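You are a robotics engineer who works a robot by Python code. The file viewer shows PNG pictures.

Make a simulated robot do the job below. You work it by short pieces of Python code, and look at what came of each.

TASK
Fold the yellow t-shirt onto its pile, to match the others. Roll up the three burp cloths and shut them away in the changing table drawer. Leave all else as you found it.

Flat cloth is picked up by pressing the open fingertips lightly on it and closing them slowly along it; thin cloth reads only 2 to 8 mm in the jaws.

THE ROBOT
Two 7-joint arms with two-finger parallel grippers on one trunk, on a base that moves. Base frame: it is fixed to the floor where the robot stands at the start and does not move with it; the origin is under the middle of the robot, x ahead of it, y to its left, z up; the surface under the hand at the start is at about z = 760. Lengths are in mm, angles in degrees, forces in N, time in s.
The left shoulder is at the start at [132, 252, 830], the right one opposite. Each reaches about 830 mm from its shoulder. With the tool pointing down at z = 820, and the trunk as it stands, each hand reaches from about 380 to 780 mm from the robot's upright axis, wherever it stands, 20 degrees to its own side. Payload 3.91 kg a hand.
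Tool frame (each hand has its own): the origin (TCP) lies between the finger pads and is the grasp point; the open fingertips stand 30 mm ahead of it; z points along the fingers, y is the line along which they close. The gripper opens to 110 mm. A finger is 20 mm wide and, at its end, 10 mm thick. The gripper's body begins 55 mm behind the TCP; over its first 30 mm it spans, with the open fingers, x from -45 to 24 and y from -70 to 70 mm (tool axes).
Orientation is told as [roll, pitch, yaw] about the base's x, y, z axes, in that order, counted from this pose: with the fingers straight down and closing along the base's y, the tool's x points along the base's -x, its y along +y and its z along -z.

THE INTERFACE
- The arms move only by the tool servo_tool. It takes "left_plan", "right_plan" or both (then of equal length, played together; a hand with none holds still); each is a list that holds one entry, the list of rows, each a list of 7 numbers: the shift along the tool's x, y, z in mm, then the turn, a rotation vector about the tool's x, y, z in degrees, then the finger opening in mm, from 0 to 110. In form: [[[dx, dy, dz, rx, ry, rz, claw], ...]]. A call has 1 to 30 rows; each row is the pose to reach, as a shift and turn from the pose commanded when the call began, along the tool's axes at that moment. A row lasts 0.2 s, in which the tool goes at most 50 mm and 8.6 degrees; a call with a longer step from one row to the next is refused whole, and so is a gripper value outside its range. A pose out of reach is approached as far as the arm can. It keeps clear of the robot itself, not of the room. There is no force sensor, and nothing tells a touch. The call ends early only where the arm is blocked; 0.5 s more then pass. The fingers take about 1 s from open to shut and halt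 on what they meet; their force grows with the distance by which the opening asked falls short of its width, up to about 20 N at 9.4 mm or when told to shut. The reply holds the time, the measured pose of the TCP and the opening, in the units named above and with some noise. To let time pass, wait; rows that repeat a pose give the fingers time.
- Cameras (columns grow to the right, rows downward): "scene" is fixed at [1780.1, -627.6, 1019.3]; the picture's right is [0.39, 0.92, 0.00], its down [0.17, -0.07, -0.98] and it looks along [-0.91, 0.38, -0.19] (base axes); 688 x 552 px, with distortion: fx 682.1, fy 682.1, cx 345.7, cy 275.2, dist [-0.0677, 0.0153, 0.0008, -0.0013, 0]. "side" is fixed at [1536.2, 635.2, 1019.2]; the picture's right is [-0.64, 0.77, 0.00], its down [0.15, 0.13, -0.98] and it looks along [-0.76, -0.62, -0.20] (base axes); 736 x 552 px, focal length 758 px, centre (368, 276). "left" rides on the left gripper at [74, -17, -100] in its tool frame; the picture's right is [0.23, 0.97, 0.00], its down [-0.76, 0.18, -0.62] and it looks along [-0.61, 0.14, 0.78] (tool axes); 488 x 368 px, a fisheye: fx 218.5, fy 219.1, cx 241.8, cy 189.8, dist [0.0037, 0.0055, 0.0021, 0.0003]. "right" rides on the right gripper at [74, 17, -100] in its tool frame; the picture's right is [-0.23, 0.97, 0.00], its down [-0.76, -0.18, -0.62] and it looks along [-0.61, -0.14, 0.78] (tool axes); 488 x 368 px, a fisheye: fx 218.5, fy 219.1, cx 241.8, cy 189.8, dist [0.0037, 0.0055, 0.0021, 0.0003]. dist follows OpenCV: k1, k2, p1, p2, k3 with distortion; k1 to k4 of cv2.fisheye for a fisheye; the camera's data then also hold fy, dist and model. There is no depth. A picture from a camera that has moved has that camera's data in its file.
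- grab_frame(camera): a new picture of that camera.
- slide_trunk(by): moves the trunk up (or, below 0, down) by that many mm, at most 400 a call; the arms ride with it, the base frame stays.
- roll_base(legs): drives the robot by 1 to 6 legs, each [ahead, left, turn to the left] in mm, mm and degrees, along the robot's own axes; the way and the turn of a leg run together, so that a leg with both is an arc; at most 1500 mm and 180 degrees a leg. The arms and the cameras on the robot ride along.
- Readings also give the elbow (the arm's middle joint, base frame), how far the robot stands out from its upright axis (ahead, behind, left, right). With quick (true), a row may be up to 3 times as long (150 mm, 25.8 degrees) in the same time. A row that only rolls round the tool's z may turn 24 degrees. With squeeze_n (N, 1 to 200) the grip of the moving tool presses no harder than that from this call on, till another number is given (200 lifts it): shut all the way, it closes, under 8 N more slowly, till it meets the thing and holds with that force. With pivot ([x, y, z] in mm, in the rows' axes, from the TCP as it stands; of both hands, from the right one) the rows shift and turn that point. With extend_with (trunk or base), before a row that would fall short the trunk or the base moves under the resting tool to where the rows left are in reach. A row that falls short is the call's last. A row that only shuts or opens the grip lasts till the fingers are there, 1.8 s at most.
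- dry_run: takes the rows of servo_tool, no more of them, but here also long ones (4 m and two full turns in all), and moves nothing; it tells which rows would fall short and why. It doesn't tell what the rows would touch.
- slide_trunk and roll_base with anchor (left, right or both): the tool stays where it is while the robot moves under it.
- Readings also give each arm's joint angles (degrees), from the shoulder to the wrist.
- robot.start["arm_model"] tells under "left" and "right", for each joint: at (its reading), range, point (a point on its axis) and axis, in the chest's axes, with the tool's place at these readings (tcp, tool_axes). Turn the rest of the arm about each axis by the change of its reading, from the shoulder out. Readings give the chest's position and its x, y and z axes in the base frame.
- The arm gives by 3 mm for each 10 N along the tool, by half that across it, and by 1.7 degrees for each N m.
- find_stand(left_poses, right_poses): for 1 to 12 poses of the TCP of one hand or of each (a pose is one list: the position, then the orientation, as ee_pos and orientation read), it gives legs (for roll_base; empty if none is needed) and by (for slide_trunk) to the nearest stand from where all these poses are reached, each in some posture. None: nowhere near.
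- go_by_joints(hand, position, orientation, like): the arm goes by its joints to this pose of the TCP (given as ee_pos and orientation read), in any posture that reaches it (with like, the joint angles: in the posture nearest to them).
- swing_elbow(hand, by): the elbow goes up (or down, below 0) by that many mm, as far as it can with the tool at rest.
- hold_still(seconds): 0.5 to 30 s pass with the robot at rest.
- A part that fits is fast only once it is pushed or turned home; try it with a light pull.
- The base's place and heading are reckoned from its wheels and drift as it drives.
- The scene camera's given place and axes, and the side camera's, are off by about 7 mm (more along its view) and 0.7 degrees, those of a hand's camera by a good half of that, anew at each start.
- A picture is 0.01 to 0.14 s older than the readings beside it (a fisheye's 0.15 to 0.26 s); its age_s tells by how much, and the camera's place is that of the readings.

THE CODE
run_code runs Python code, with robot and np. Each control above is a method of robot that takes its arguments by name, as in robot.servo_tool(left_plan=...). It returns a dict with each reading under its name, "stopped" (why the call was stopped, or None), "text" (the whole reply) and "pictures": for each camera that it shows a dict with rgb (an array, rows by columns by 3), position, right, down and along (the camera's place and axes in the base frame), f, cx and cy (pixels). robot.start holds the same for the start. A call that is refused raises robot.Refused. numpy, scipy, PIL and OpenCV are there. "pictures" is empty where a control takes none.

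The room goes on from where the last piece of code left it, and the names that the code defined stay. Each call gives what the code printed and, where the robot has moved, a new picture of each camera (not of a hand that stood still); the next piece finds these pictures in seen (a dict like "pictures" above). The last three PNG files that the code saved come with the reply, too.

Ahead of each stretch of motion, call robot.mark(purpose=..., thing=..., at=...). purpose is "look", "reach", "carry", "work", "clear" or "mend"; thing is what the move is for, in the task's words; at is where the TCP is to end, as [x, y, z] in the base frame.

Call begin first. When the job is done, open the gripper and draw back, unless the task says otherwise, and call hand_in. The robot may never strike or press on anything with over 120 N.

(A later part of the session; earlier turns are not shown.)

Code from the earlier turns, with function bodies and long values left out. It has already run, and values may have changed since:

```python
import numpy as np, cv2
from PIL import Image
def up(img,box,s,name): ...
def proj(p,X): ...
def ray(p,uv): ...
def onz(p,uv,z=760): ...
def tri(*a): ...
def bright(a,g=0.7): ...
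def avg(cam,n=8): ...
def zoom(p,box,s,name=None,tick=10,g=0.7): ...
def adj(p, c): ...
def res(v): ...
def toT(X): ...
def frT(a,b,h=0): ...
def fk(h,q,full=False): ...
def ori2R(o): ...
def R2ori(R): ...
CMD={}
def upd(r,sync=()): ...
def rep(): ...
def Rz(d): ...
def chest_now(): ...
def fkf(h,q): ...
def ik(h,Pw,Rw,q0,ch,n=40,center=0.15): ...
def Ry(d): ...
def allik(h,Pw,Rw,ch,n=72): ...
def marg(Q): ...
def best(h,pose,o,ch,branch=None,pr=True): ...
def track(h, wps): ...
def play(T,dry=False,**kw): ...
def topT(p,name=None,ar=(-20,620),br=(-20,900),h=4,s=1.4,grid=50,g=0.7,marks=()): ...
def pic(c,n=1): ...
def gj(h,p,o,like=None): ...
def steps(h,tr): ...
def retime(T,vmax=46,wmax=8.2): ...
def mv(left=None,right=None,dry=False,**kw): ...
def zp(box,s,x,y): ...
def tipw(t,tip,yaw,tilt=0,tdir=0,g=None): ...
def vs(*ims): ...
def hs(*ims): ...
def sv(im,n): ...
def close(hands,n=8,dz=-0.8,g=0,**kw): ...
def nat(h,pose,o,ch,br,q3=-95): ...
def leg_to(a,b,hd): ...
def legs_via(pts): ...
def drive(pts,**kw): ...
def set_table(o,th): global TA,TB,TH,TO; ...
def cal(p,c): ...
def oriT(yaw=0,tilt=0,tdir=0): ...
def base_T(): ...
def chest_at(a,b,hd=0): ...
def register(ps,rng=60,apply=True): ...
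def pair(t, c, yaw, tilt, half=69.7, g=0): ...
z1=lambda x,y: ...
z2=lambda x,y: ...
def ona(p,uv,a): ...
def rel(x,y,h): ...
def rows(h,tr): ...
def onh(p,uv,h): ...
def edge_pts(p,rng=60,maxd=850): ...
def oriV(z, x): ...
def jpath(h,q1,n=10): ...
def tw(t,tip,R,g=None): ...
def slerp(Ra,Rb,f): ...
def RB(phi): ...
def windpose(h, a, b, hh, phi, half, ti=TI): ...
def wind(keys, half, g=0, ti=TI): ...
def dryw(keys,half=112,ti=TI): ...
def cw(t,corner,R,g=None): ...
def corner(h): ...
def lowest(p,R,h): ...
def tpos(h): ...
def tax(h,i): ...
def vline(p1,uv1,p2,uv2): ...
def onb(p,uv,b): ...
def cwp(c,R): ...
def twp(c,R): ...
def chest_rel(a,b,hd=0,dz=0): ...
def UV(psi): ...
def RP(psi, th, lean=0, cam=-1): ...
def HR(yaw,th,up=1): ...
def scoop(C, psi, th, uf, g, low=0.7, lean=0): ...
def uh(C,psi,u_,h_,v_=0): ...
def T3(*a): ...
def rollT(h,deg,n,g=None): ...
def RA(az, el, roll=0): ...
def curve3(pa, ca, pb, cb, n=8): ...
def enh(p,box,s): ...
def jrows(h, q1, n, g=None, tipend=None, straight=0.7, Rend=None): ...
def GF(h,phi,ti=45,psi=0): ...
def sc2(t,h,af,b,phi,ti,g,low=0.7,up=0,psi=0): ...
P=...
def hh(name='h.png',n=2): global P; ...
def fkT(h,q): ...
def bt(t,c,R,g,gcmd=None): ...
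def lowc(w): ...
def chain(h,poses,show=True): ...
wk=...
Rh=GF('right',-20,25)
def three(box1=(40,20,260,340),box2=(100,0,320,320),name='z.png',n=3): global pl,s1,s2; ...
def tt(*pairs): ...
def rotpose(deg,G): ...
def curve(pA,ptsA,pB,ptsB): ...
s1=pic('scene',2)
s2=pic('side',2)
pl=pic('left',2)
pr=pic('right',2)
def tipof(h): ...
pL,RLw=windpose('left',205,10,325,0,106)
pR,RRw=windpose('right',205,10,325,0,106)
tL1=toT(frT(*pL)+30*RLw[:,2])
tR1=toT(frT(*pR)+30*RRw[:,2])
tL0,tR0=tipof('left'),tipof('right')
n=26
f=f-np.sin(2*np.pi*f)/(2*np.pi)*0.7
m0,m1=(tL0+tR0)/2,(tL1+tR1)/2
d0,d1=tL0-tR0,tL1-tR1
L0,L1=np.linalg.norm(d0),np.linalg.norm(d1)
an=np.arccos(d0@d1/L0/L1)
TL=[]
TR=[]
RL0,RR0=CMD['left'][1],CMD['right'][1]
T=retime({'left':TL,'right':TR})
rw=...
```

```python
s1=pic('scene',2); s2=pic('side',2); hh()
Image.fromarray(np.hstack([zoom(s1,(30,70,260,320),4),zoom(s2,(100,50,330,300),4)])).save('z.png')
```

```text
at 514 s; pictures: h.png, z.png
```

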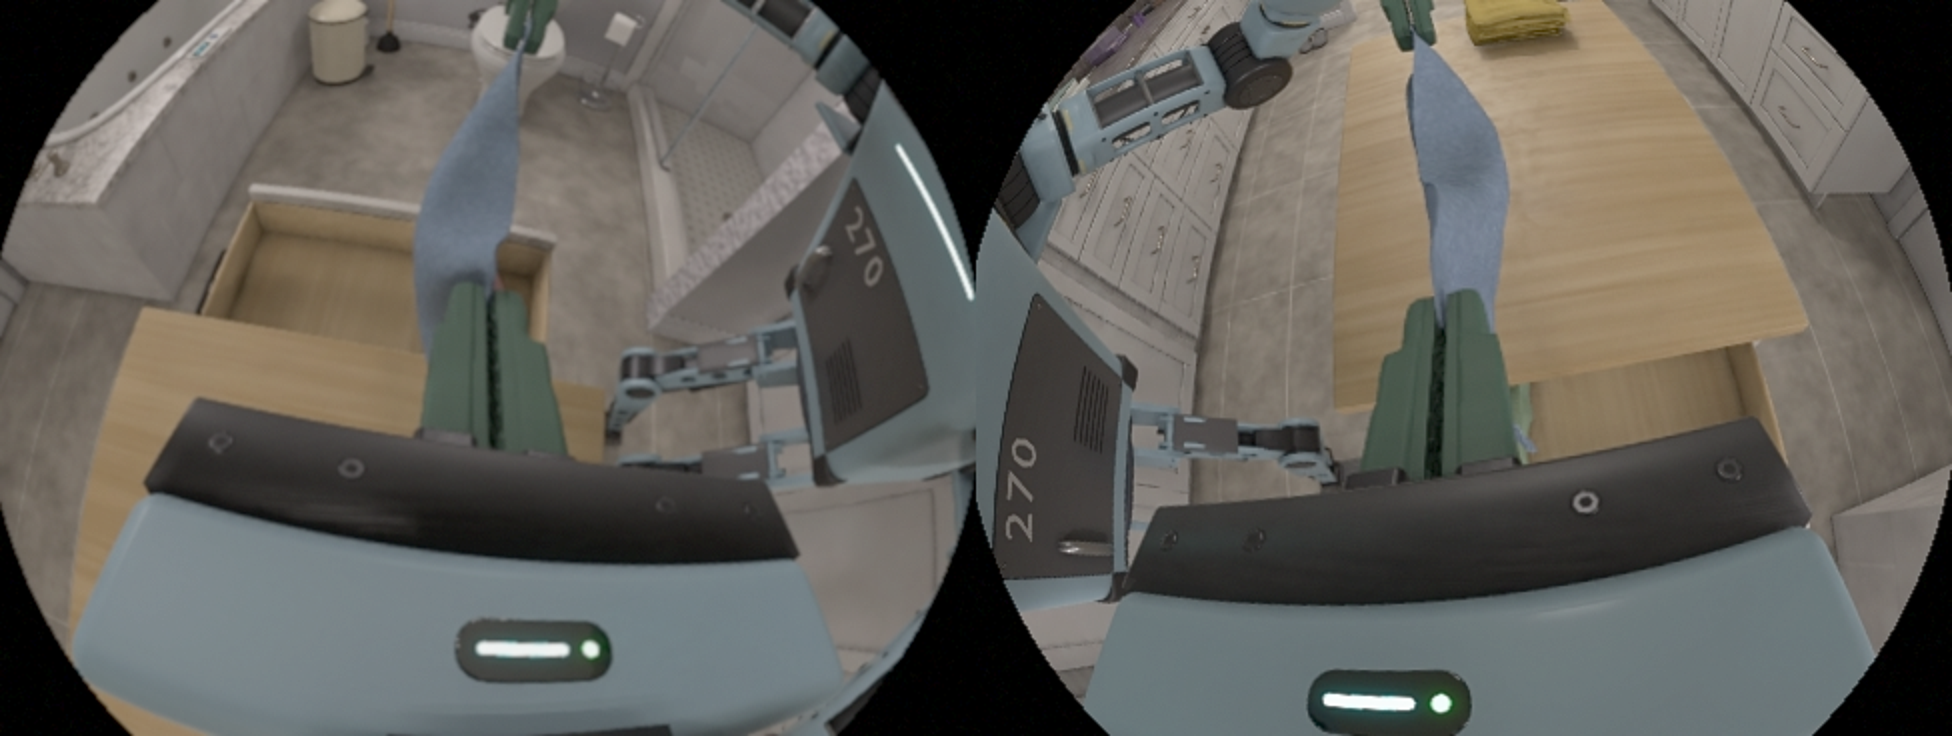

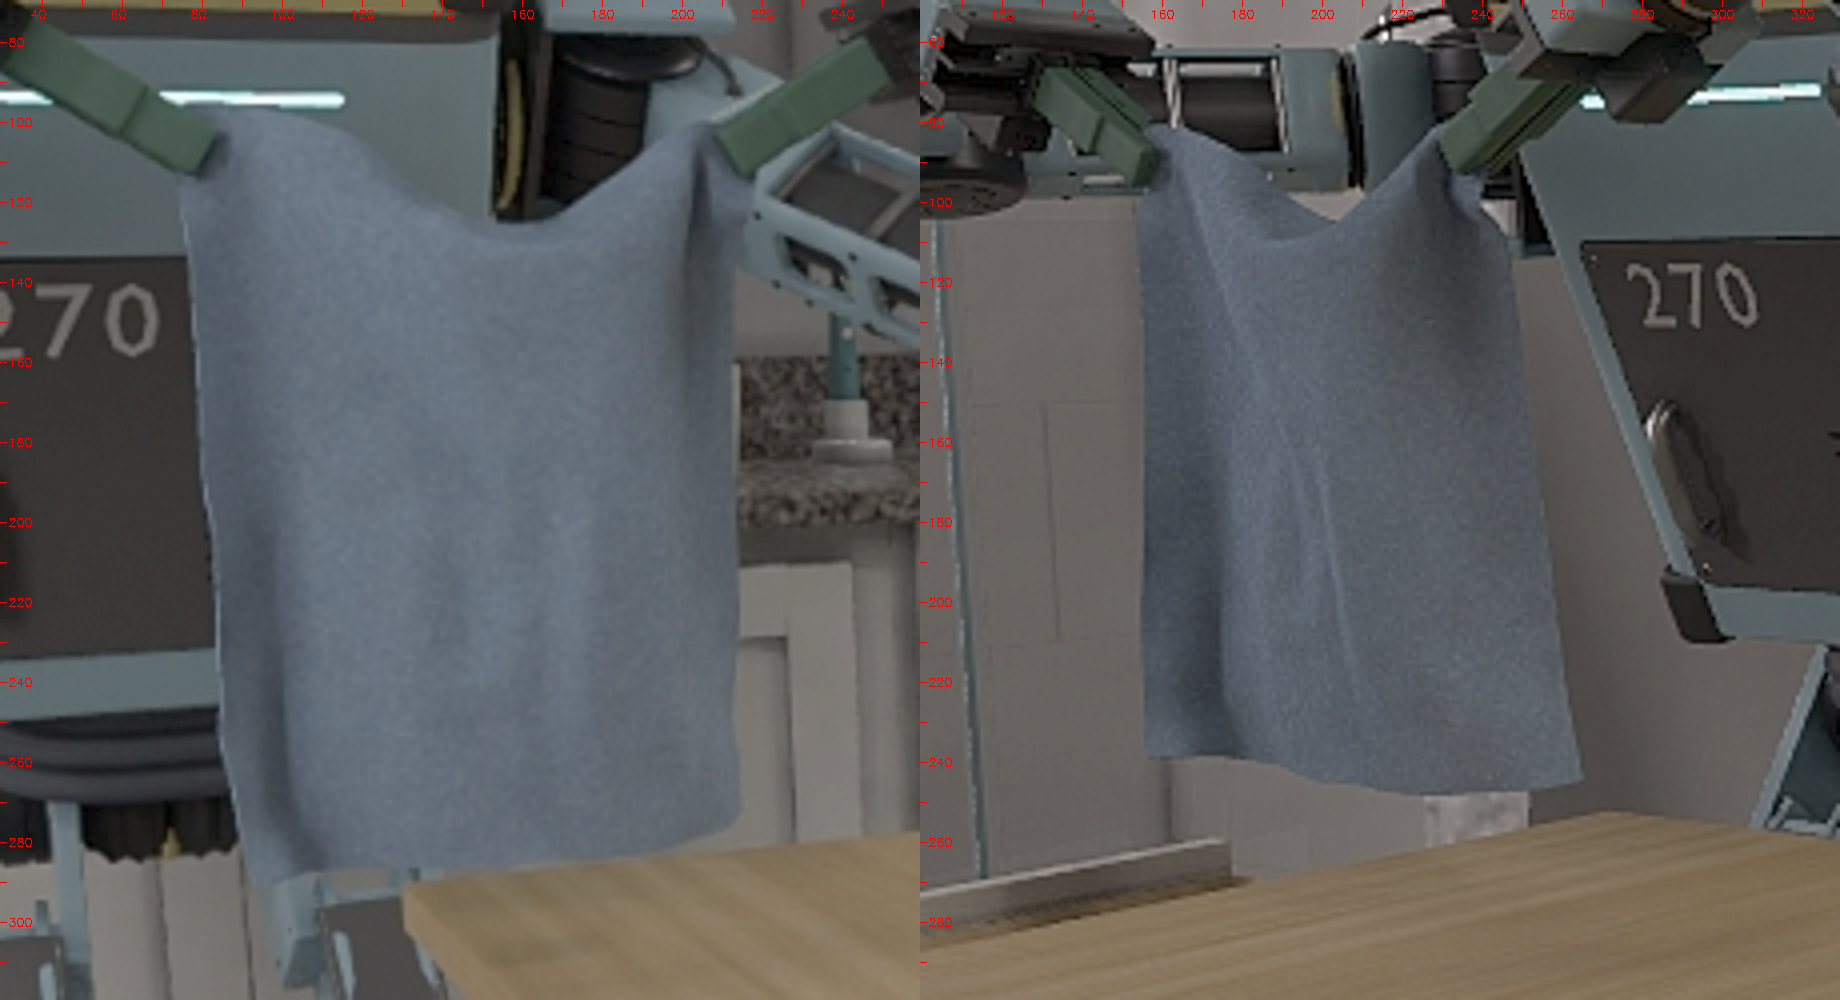

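```python
pr=P['right']; pl=P['left']
Image.fromarray(np.hstack([zoom(pr,(195,10,295,170),6),zoom(pl,(185,10,285,170),6),zoom(s1,(70,80,225,140),5).repeat(1,0)[:300].tolist() and np.vstack([zoom(s1,(70,80,225,140),5),np.zeros((660,775,3),np.uint8)])])).save('z.png')
print(tt((s1,(93,291)),(s2,(156.5,238))),tt((s1,(214,274)),(s2,(265,244))))
```

```text
(array([223.6, -91.6,  48.9]), [0.0, 0.0]) (array([150.1, 121.1,  44.8]), [1.6, 1.6])
at 514 s; pictures: z.png
```

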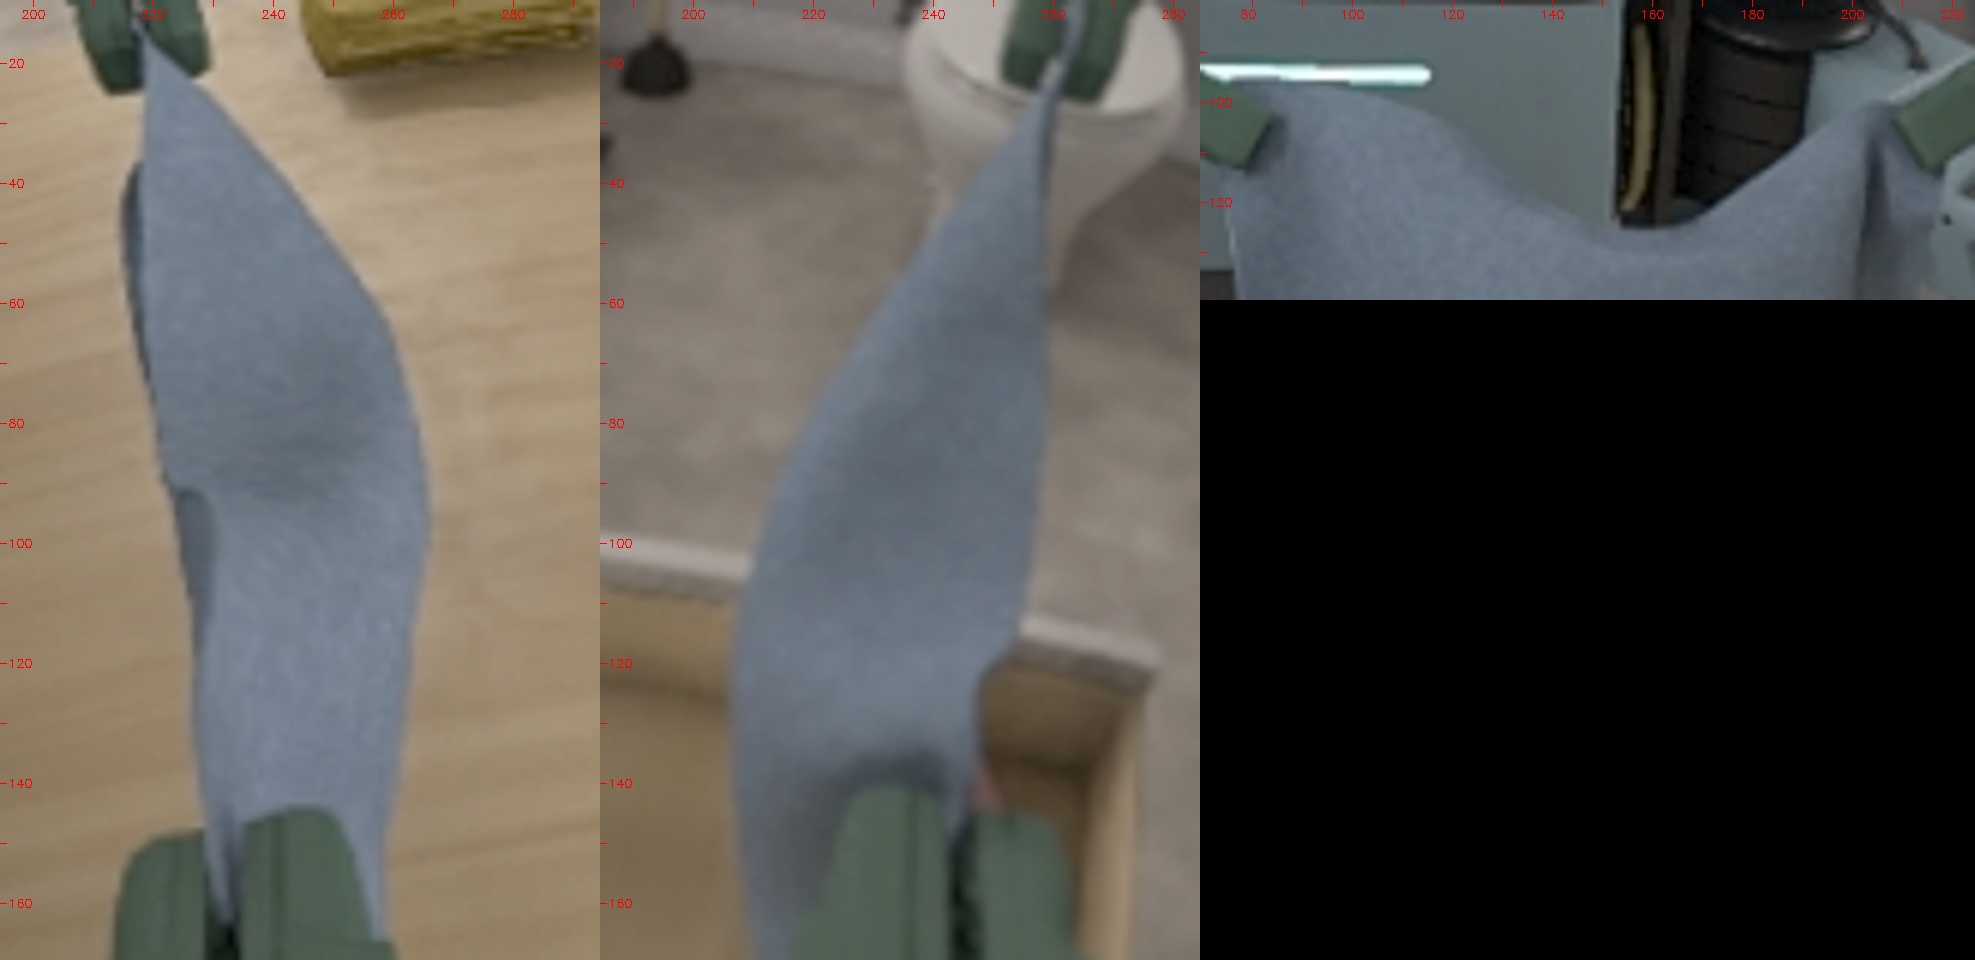

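```python
Ka=[(0,205,10,325,0),(4,202,7,321,14),(11,190,-8,305,60)]
T=retime(wind(Ka,[106,114,116]))
robot.mark(purpose='work',thing='blue burp cloth',at=T['left'][-1][0].tolist())
play(T); rep()
s1=pic('scene',2); s2=pic('side',2); hh()
Image.fromarray(np.hstack([zoom(s1,(20,70,250,320),4),zoom(s2,(100,50,330,300),4)])).save('z.png')
```

```text
left T [201.5 128.7 313.4] cmd [202.5 128.1 312.2] ori [73.2, 25.3, 145.5] open 2.0 q [87, 32, -34, 71, -50, 106, -6] elb [  2. 350. 254.]
right T [ 201.3 -141.2  311.7] cmd [ 202.5 -144.1  312.2] ori [-73.0, 25.2, -143.0] open 2.0 q [107, 33, -75, 73, -27, 82, -17] elb [  33. -473.  336.]
t 516.5 stopped None base [159.2, -659.5, 1.0] chest [205.1, -658.5, 1147.9] trunk [-401.0, 114.0] out [673.0, 290.0, 493.0, 483.0]
at 517 s; pictures: scene, right, left, side, h.png, z.png
```

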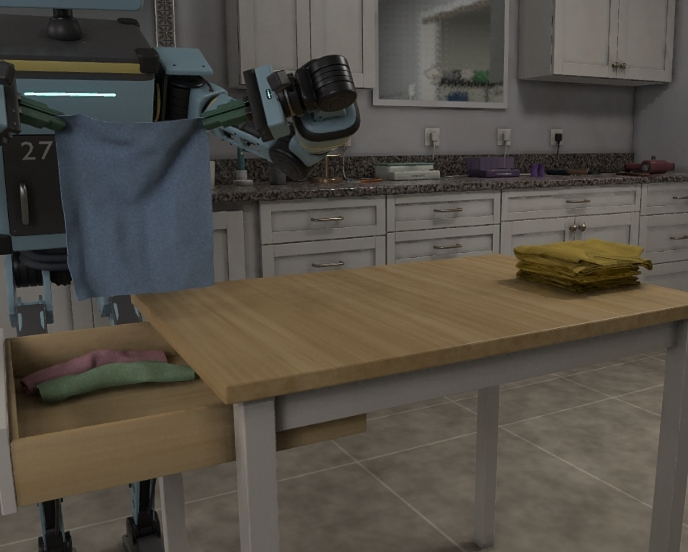

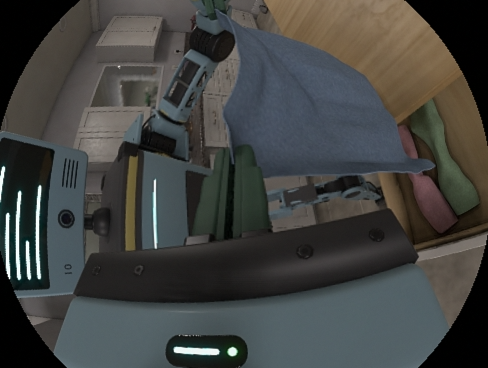

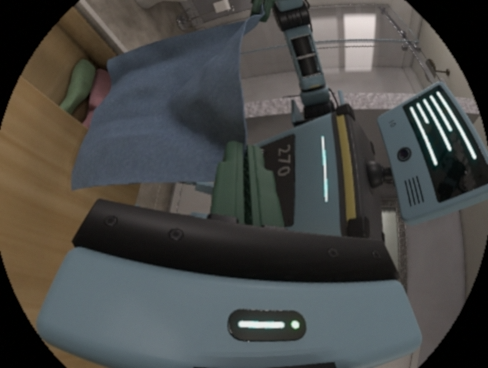

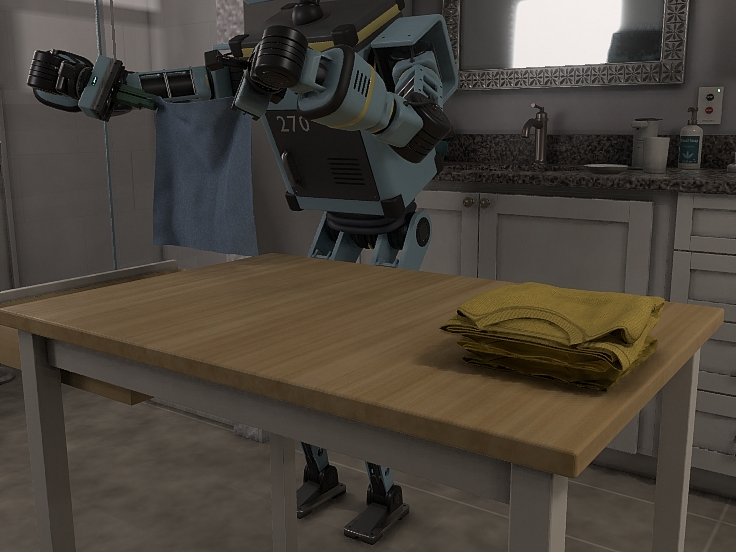

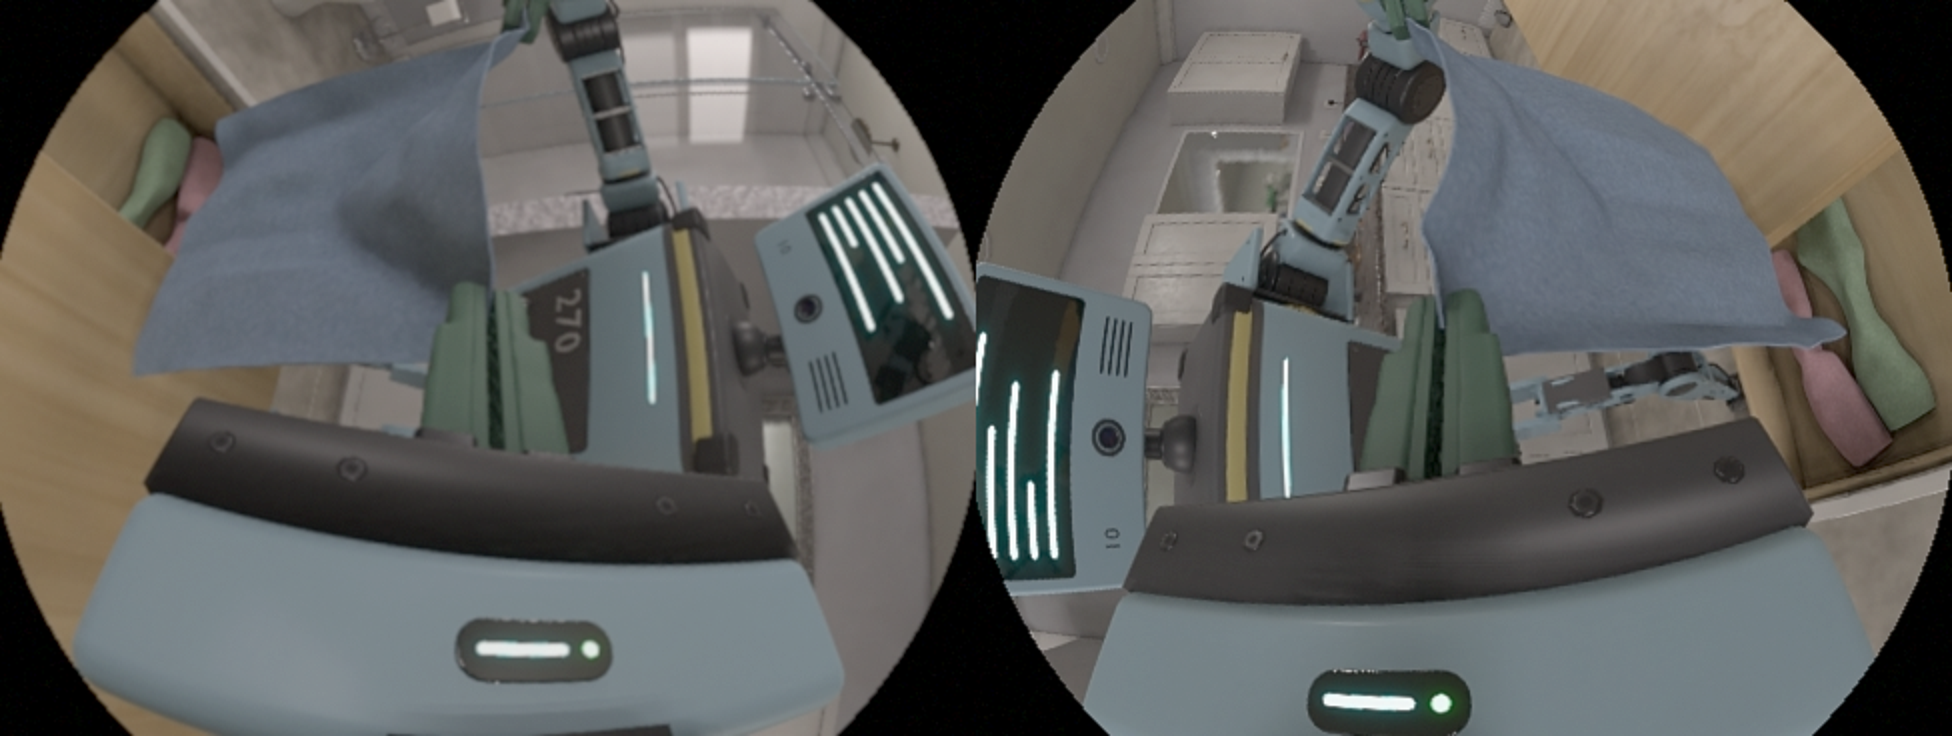

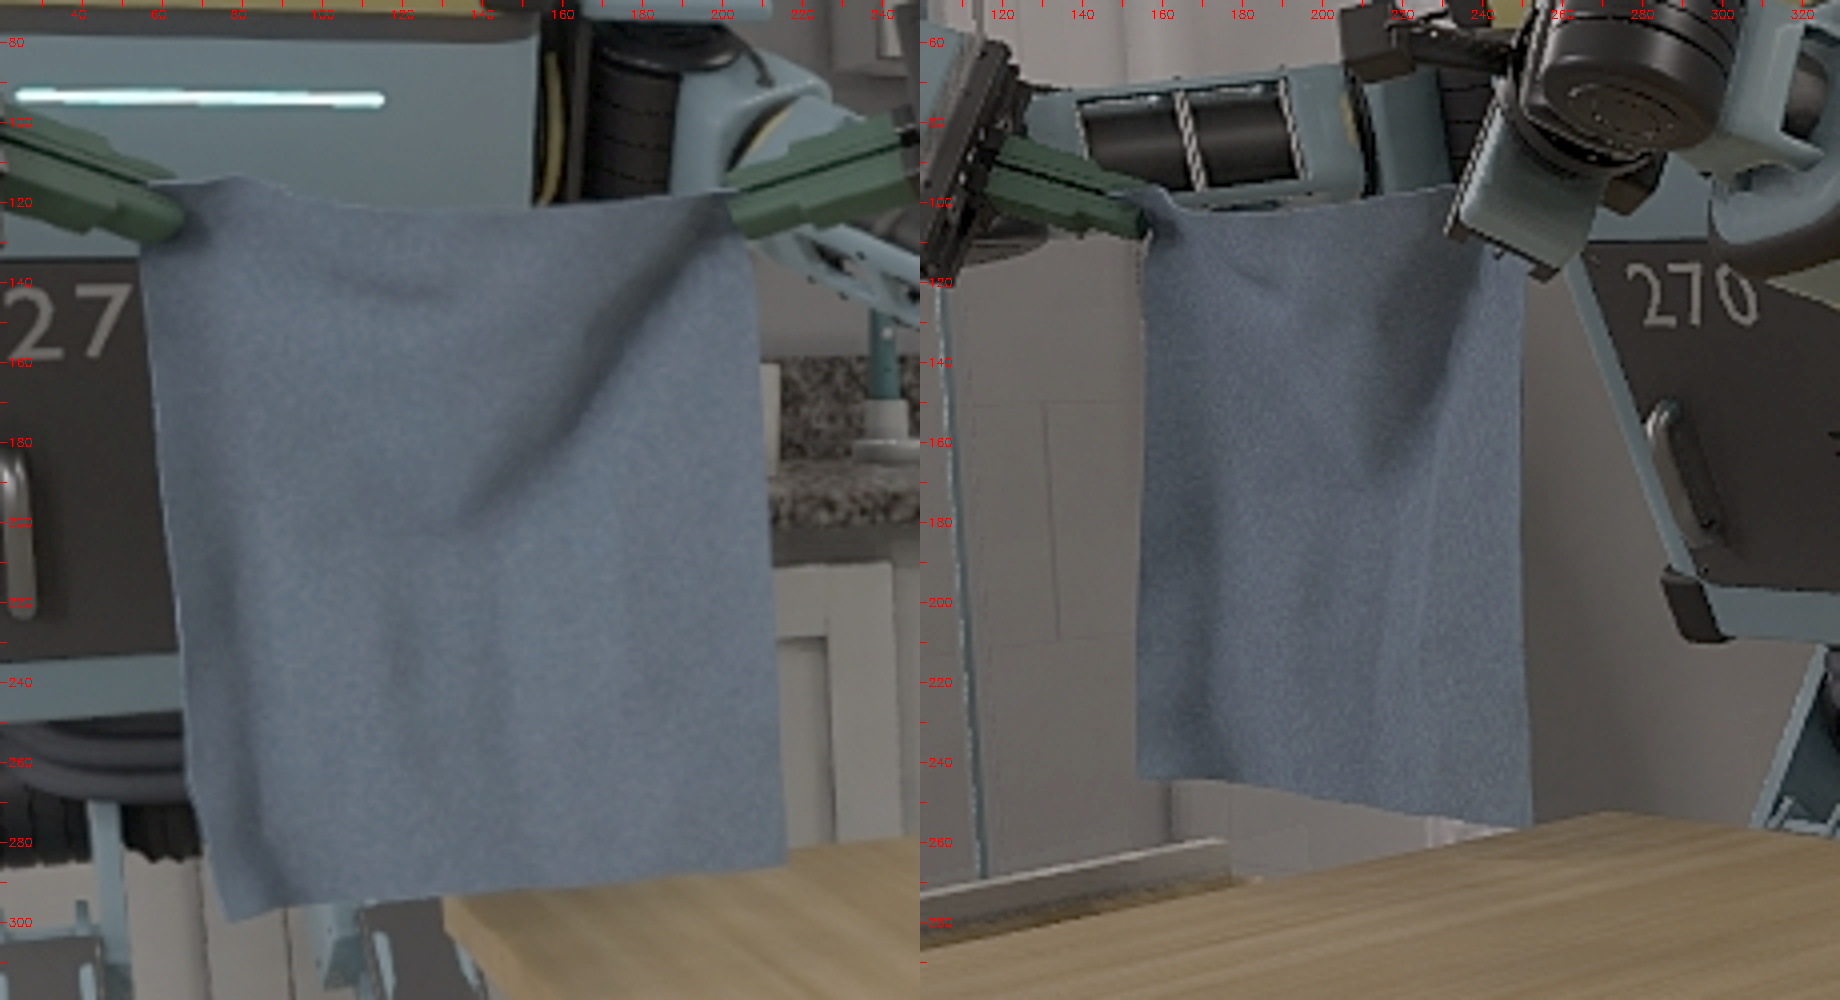

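```python
Kb=[(0,190,-8,305,60),(2,186,-11,300,72),(11,164,-30,274,138),(19,130,-48,257,200)]
K2=[(0,130,-48,257,200),(3,121,-51,254,215),(10,114,-50,248,268),(19,164,10,224,338),(26,195,80,202,388)]
Tb=wind(Kb,[116,117,117.5,117.5]); T2=wind(K2,117.5)
Tall={h:Tb[h]+T2[h] for h in Tb}; r=play(dict(Tall),dry=True)
if 'every' in r['text']:
    T=retime(Tb); robot.mark(purpose='work',thing='blue burp cloth',at=T['left'][-1][0].tolist())
    play(T); rep()
    s1=pic('scene',2); s2=pic('side',2); hh()
    Image.fromarray(np.hstack([zoom(s1,(0,70,230,320),4),zoom(s2,(100,50,330,300),4)])).save('z.png')
```

```text
left rows 45 max step 13.2 mm 8.1 deg
right rows 45 max step 13.2 mm 8.1 deg
every row is in reach
left T [125.   89.6 244.2] cmd [125.1  89.6 243.5] ori [-145.7, -52.8, 62.6] open 2.0 q [47, 50, -42, 109, 5, 47, 79] elb [-159.  432.  174.]
right T [ 123.1 -186.   243.4] cmd [ 125.1 -185.6  243.5] ori [145.7, -53.1, -60.3] open 2.0 q [80, 56, -85, 110, 38, 51, 49] elb [ -93. -574.  253.]
t 522.7 stopped None base [159.1, -659.4, 1.0] chest [204.8, -657.5, 1146.0] trunk [-401.0, 114.0] out [497.0, 291.0, 577.0, 580.0]
at 523 s; pictures: scene, right, left, side, h.png, z.png
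```

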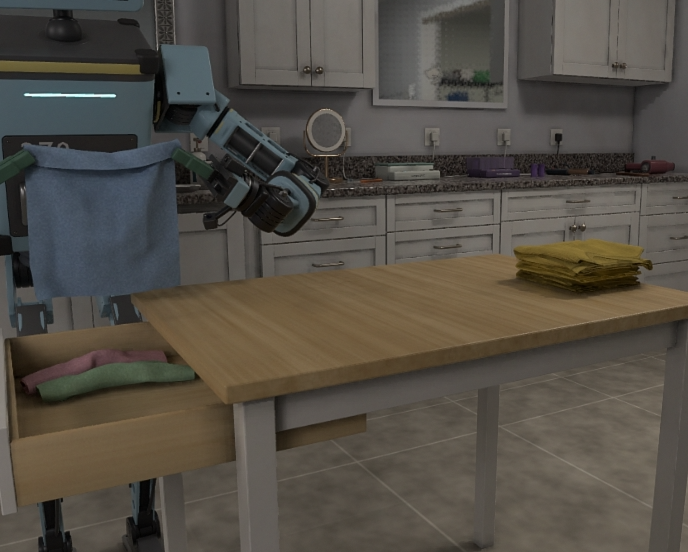

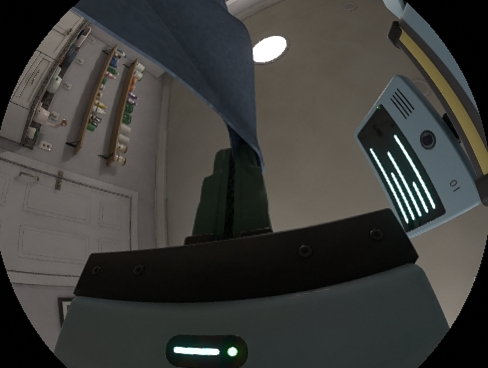

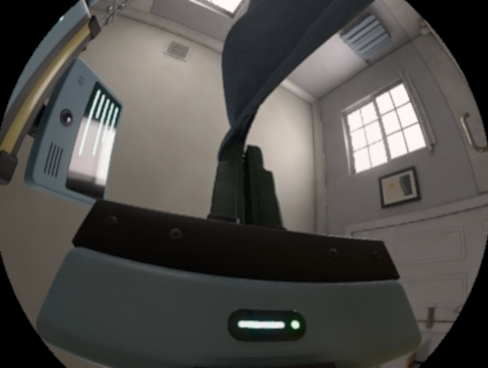

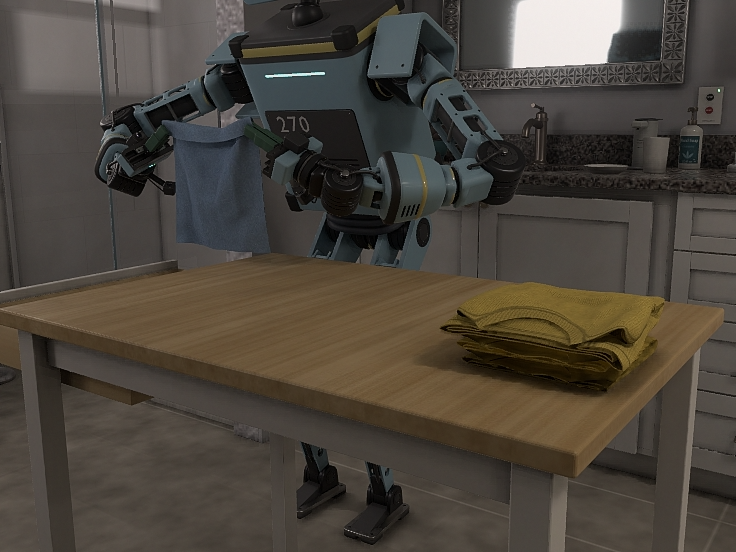

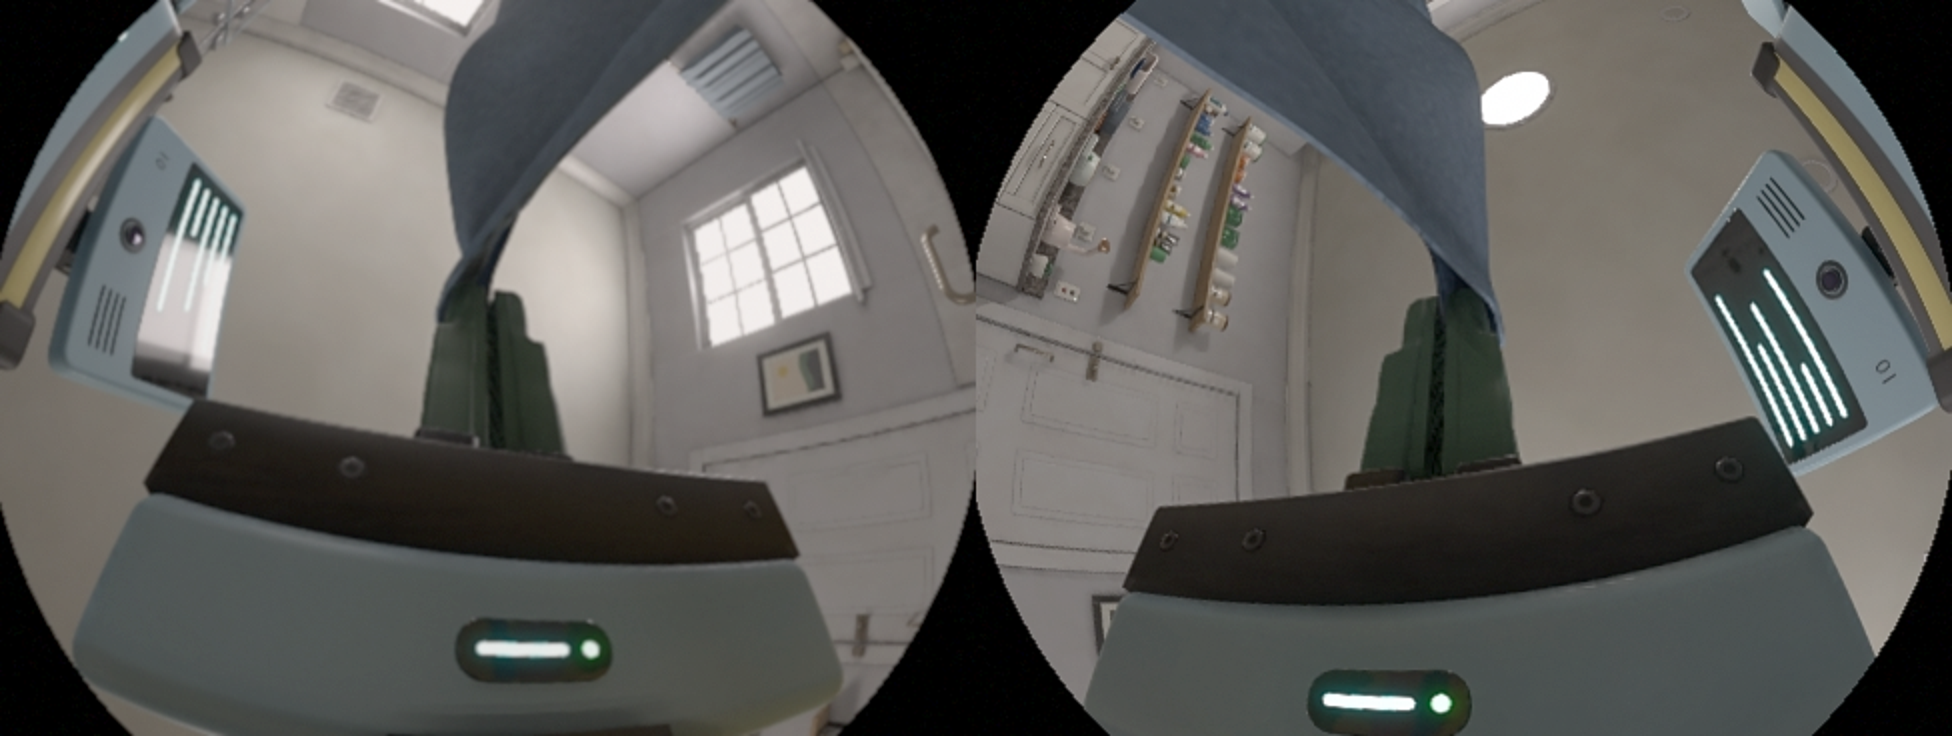

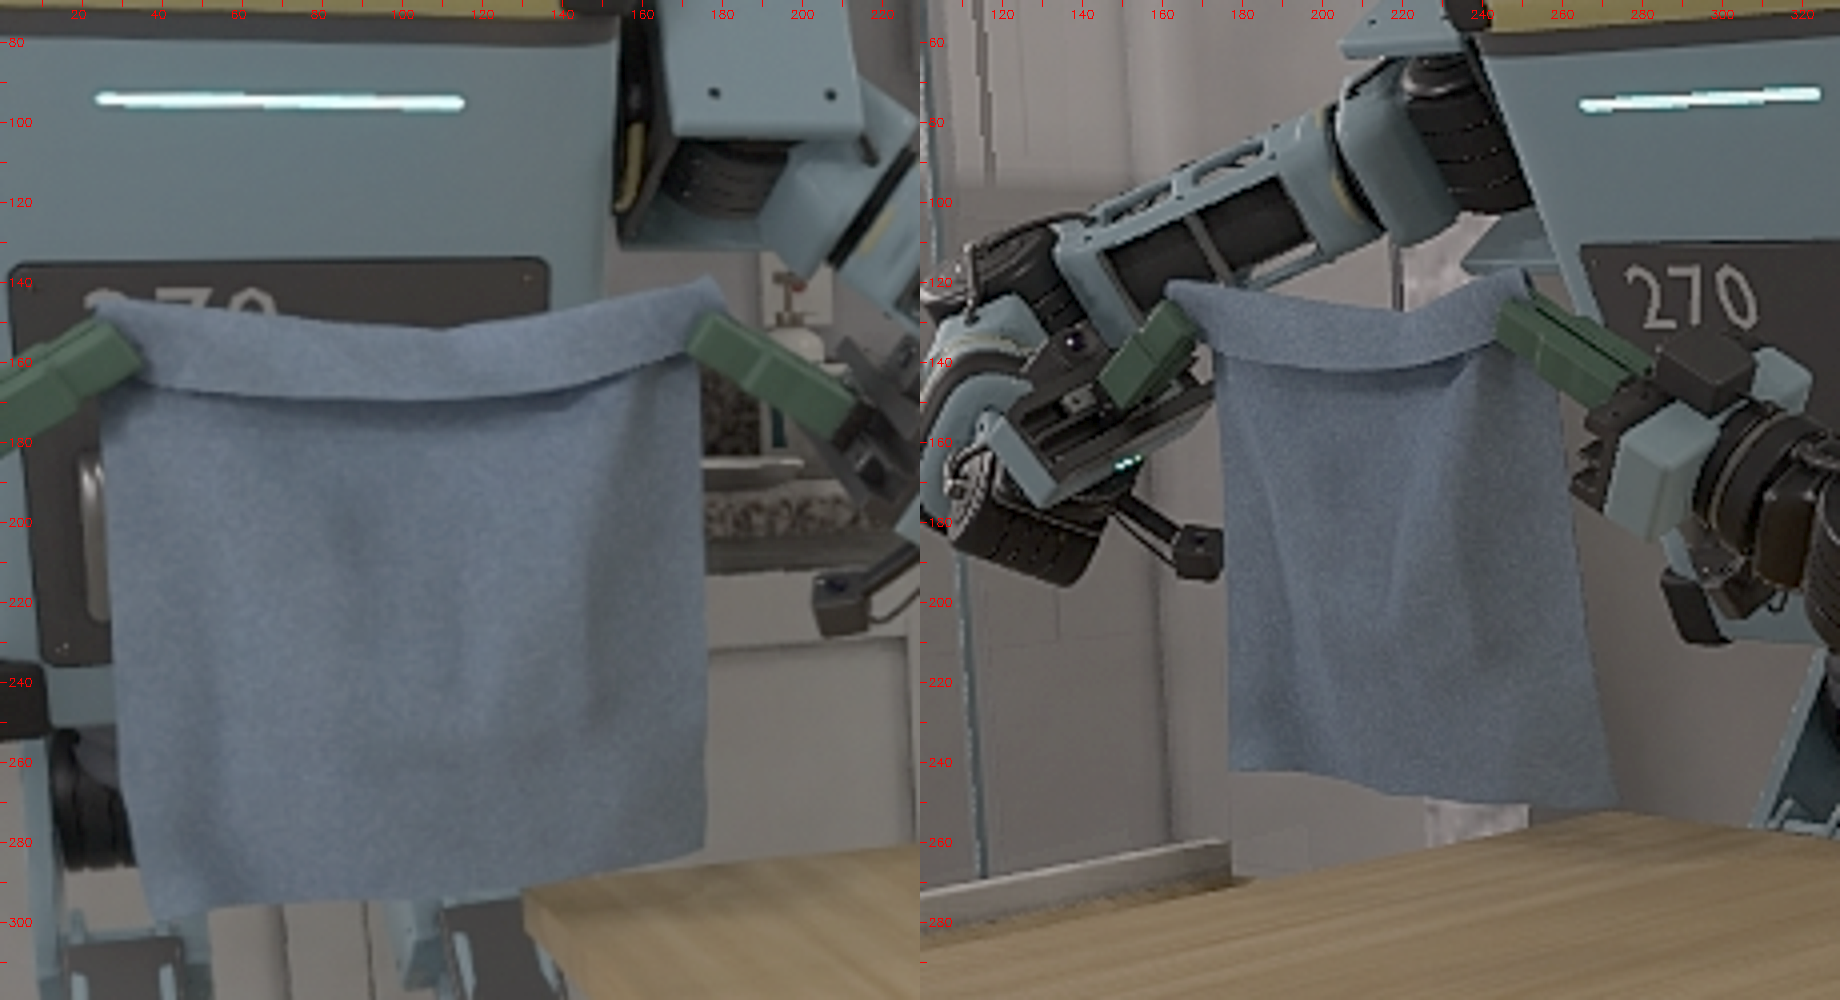

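```python
T=retime(wind(K2,[117.5,118,118.5,118.5,118.5])); robot.mark(purpose='work',thing='blue burp cloth',at=T['left'][-1][0].tolist())
play(T); rep()
s1=pic('scene',2); s2=pic('side',2); hh()
Image.fromarray(np.hstack([zoom(s1,(80,120,310,340),4),zoom(s2,(110,90,340,310),4)])).save('z.png')
```

```text
left T [200.9 218.7 215.1] cmd [201.8 218.6 214.7] ori [45.0, 48.5, 128.0] open 2.0 q [84, 50, -48, 74, 129, -96, 129] elb [-58. 430. 270.]
right T [201.7 -57.1 215.8] cmd [201.8 -58.6 214.7] ori [-44.7, 48.7, -125.2] open 2.0 q [122, 26, -111, 82, 165, -49, 122] elb [  51. -433.  393.]
t 529.5 stopped None base [159.2, -659.4, 1.0] chest [205.0, -657.5, 1146.2] trunk [-401.0, 114.0] out [623.0, 291.0, 571.0, 451.0]
at 530 s; pictures: scene, right, left, side, h.png, z.png
```

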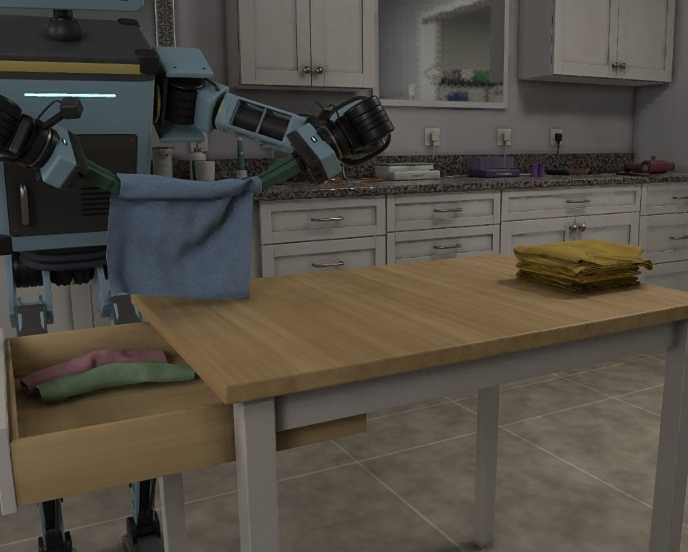

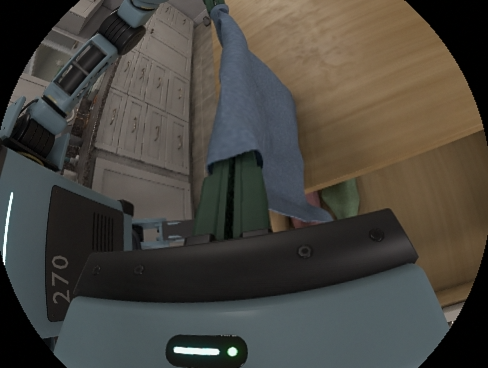

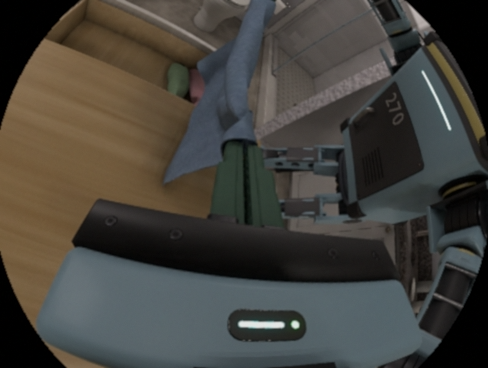

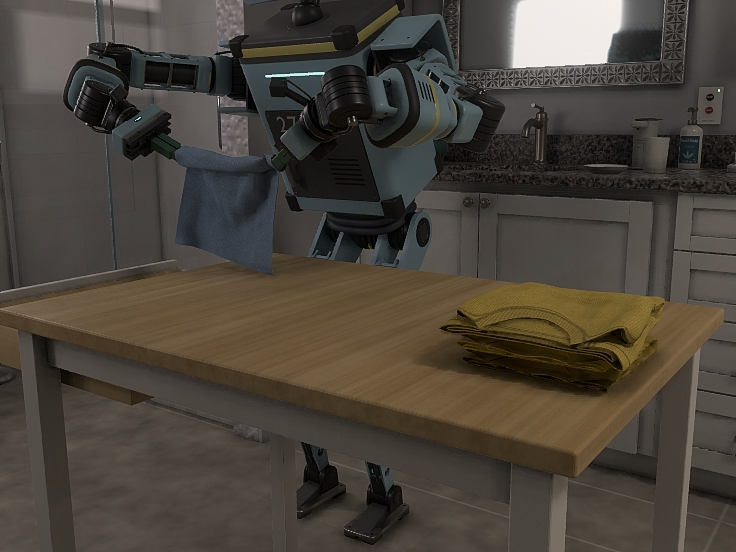

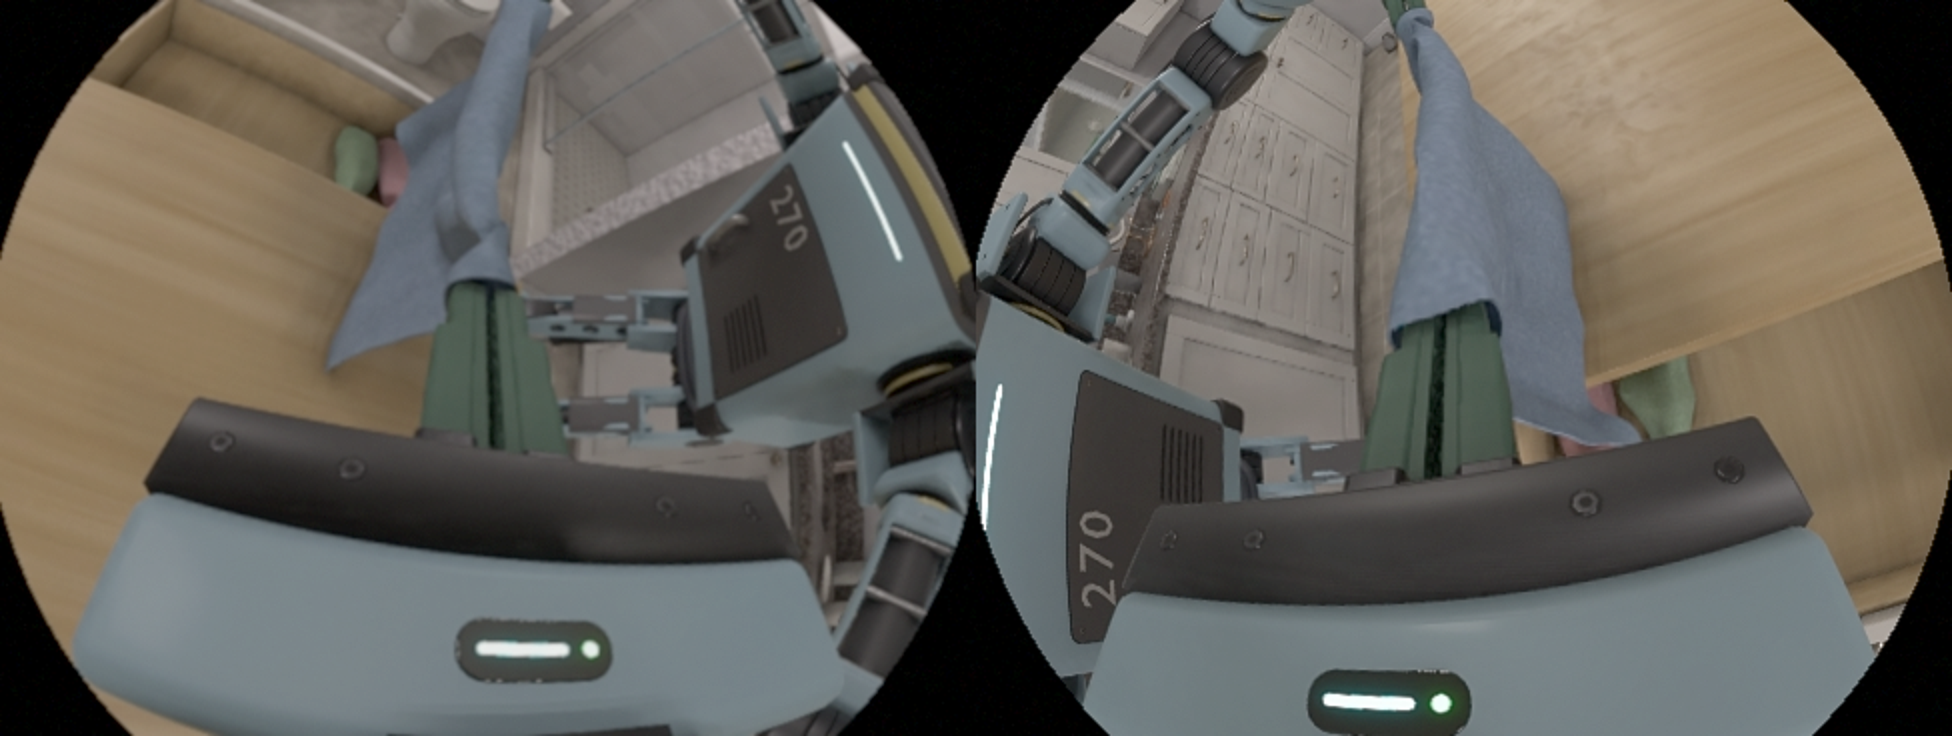

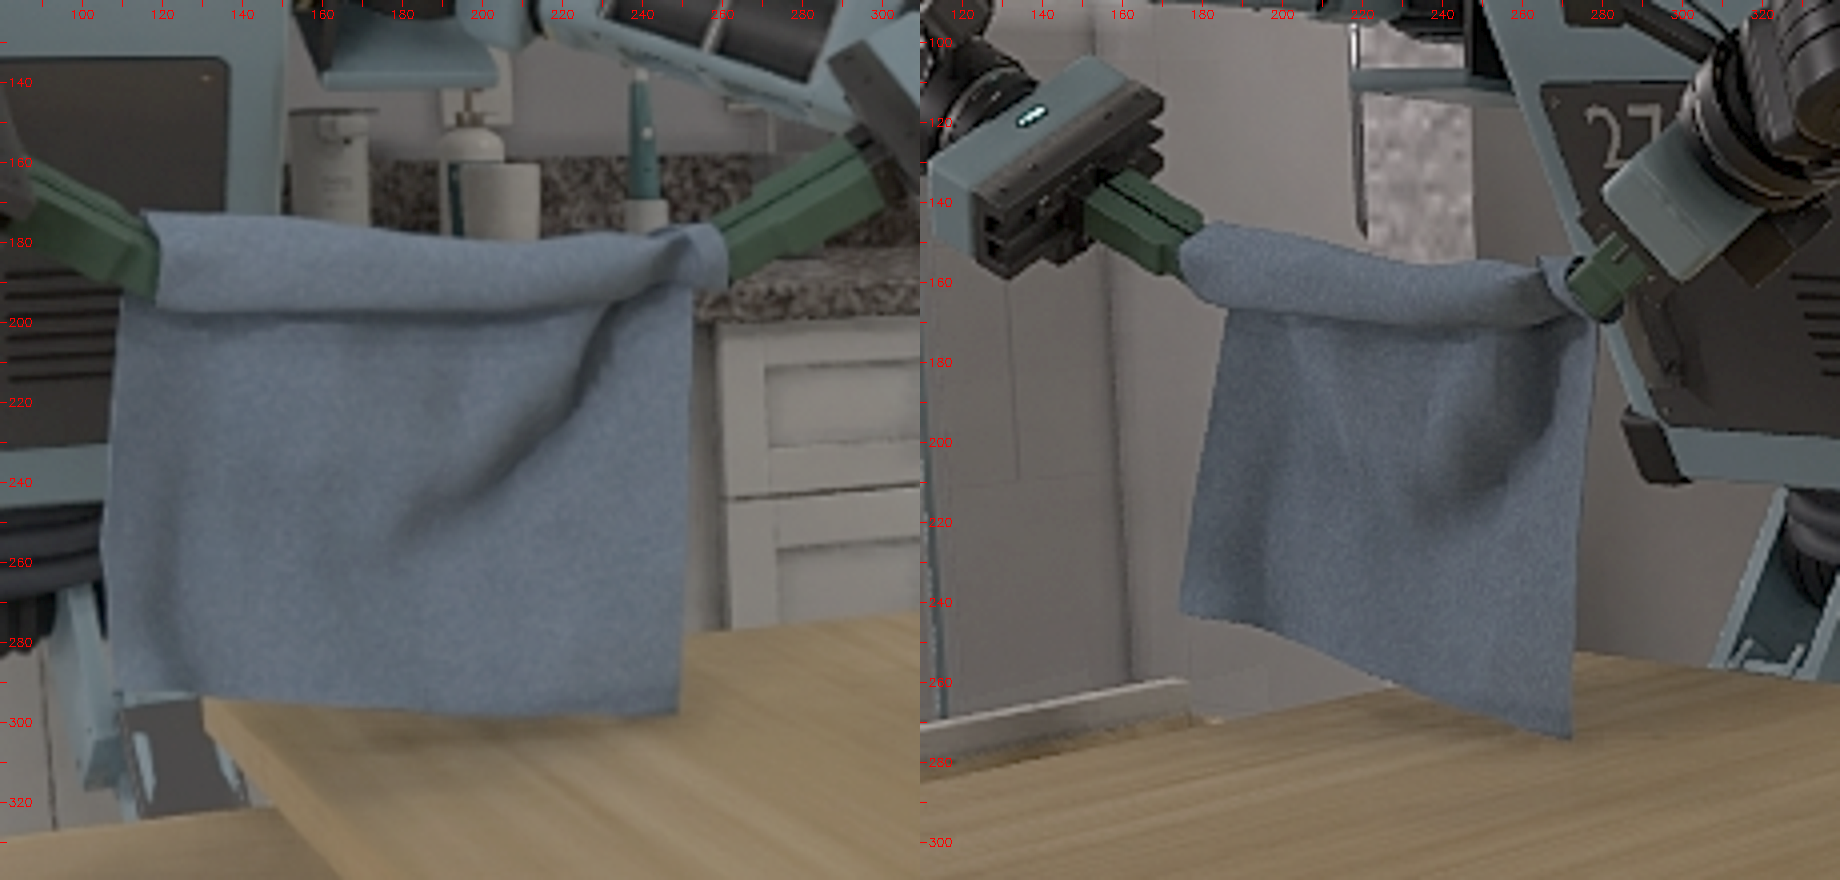

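```python
print(tt((s1,(109,292)),(s2,(174.5,242))),tt((s1,(249,298)),(s2,(272.5,274.5))))
K3=[(0,195,80,202,388),(5,228,122,206,387),(8,243,138,190,386),(11,216,140,156,386),(15,168,140,108,386),(19,122,140,62,386),(23,84,140,24,386)]
T3_=wind(K3,118.5); r=play(dict(T3_),dry=True)
for h in T3_: print(lowest(*T3_[h][-1][:2],h))
```

```text
(array([202.5, -65.4,  40.7]), [0.0, 0.0]) (array([186.8, 171.5,   1. ]), [0.1, 0.1])
left rows 23 max step 17.5 mm 0.4 deg
right rows 23 max step 17.5 mm 0.4 deg
every row is in reach
(array([ 90., 259.,  10.]), (-10, -12, 30))
(array([90., 21., 10.]), (-10, 12, 30))
at 532 s; pictures: scene, side
```

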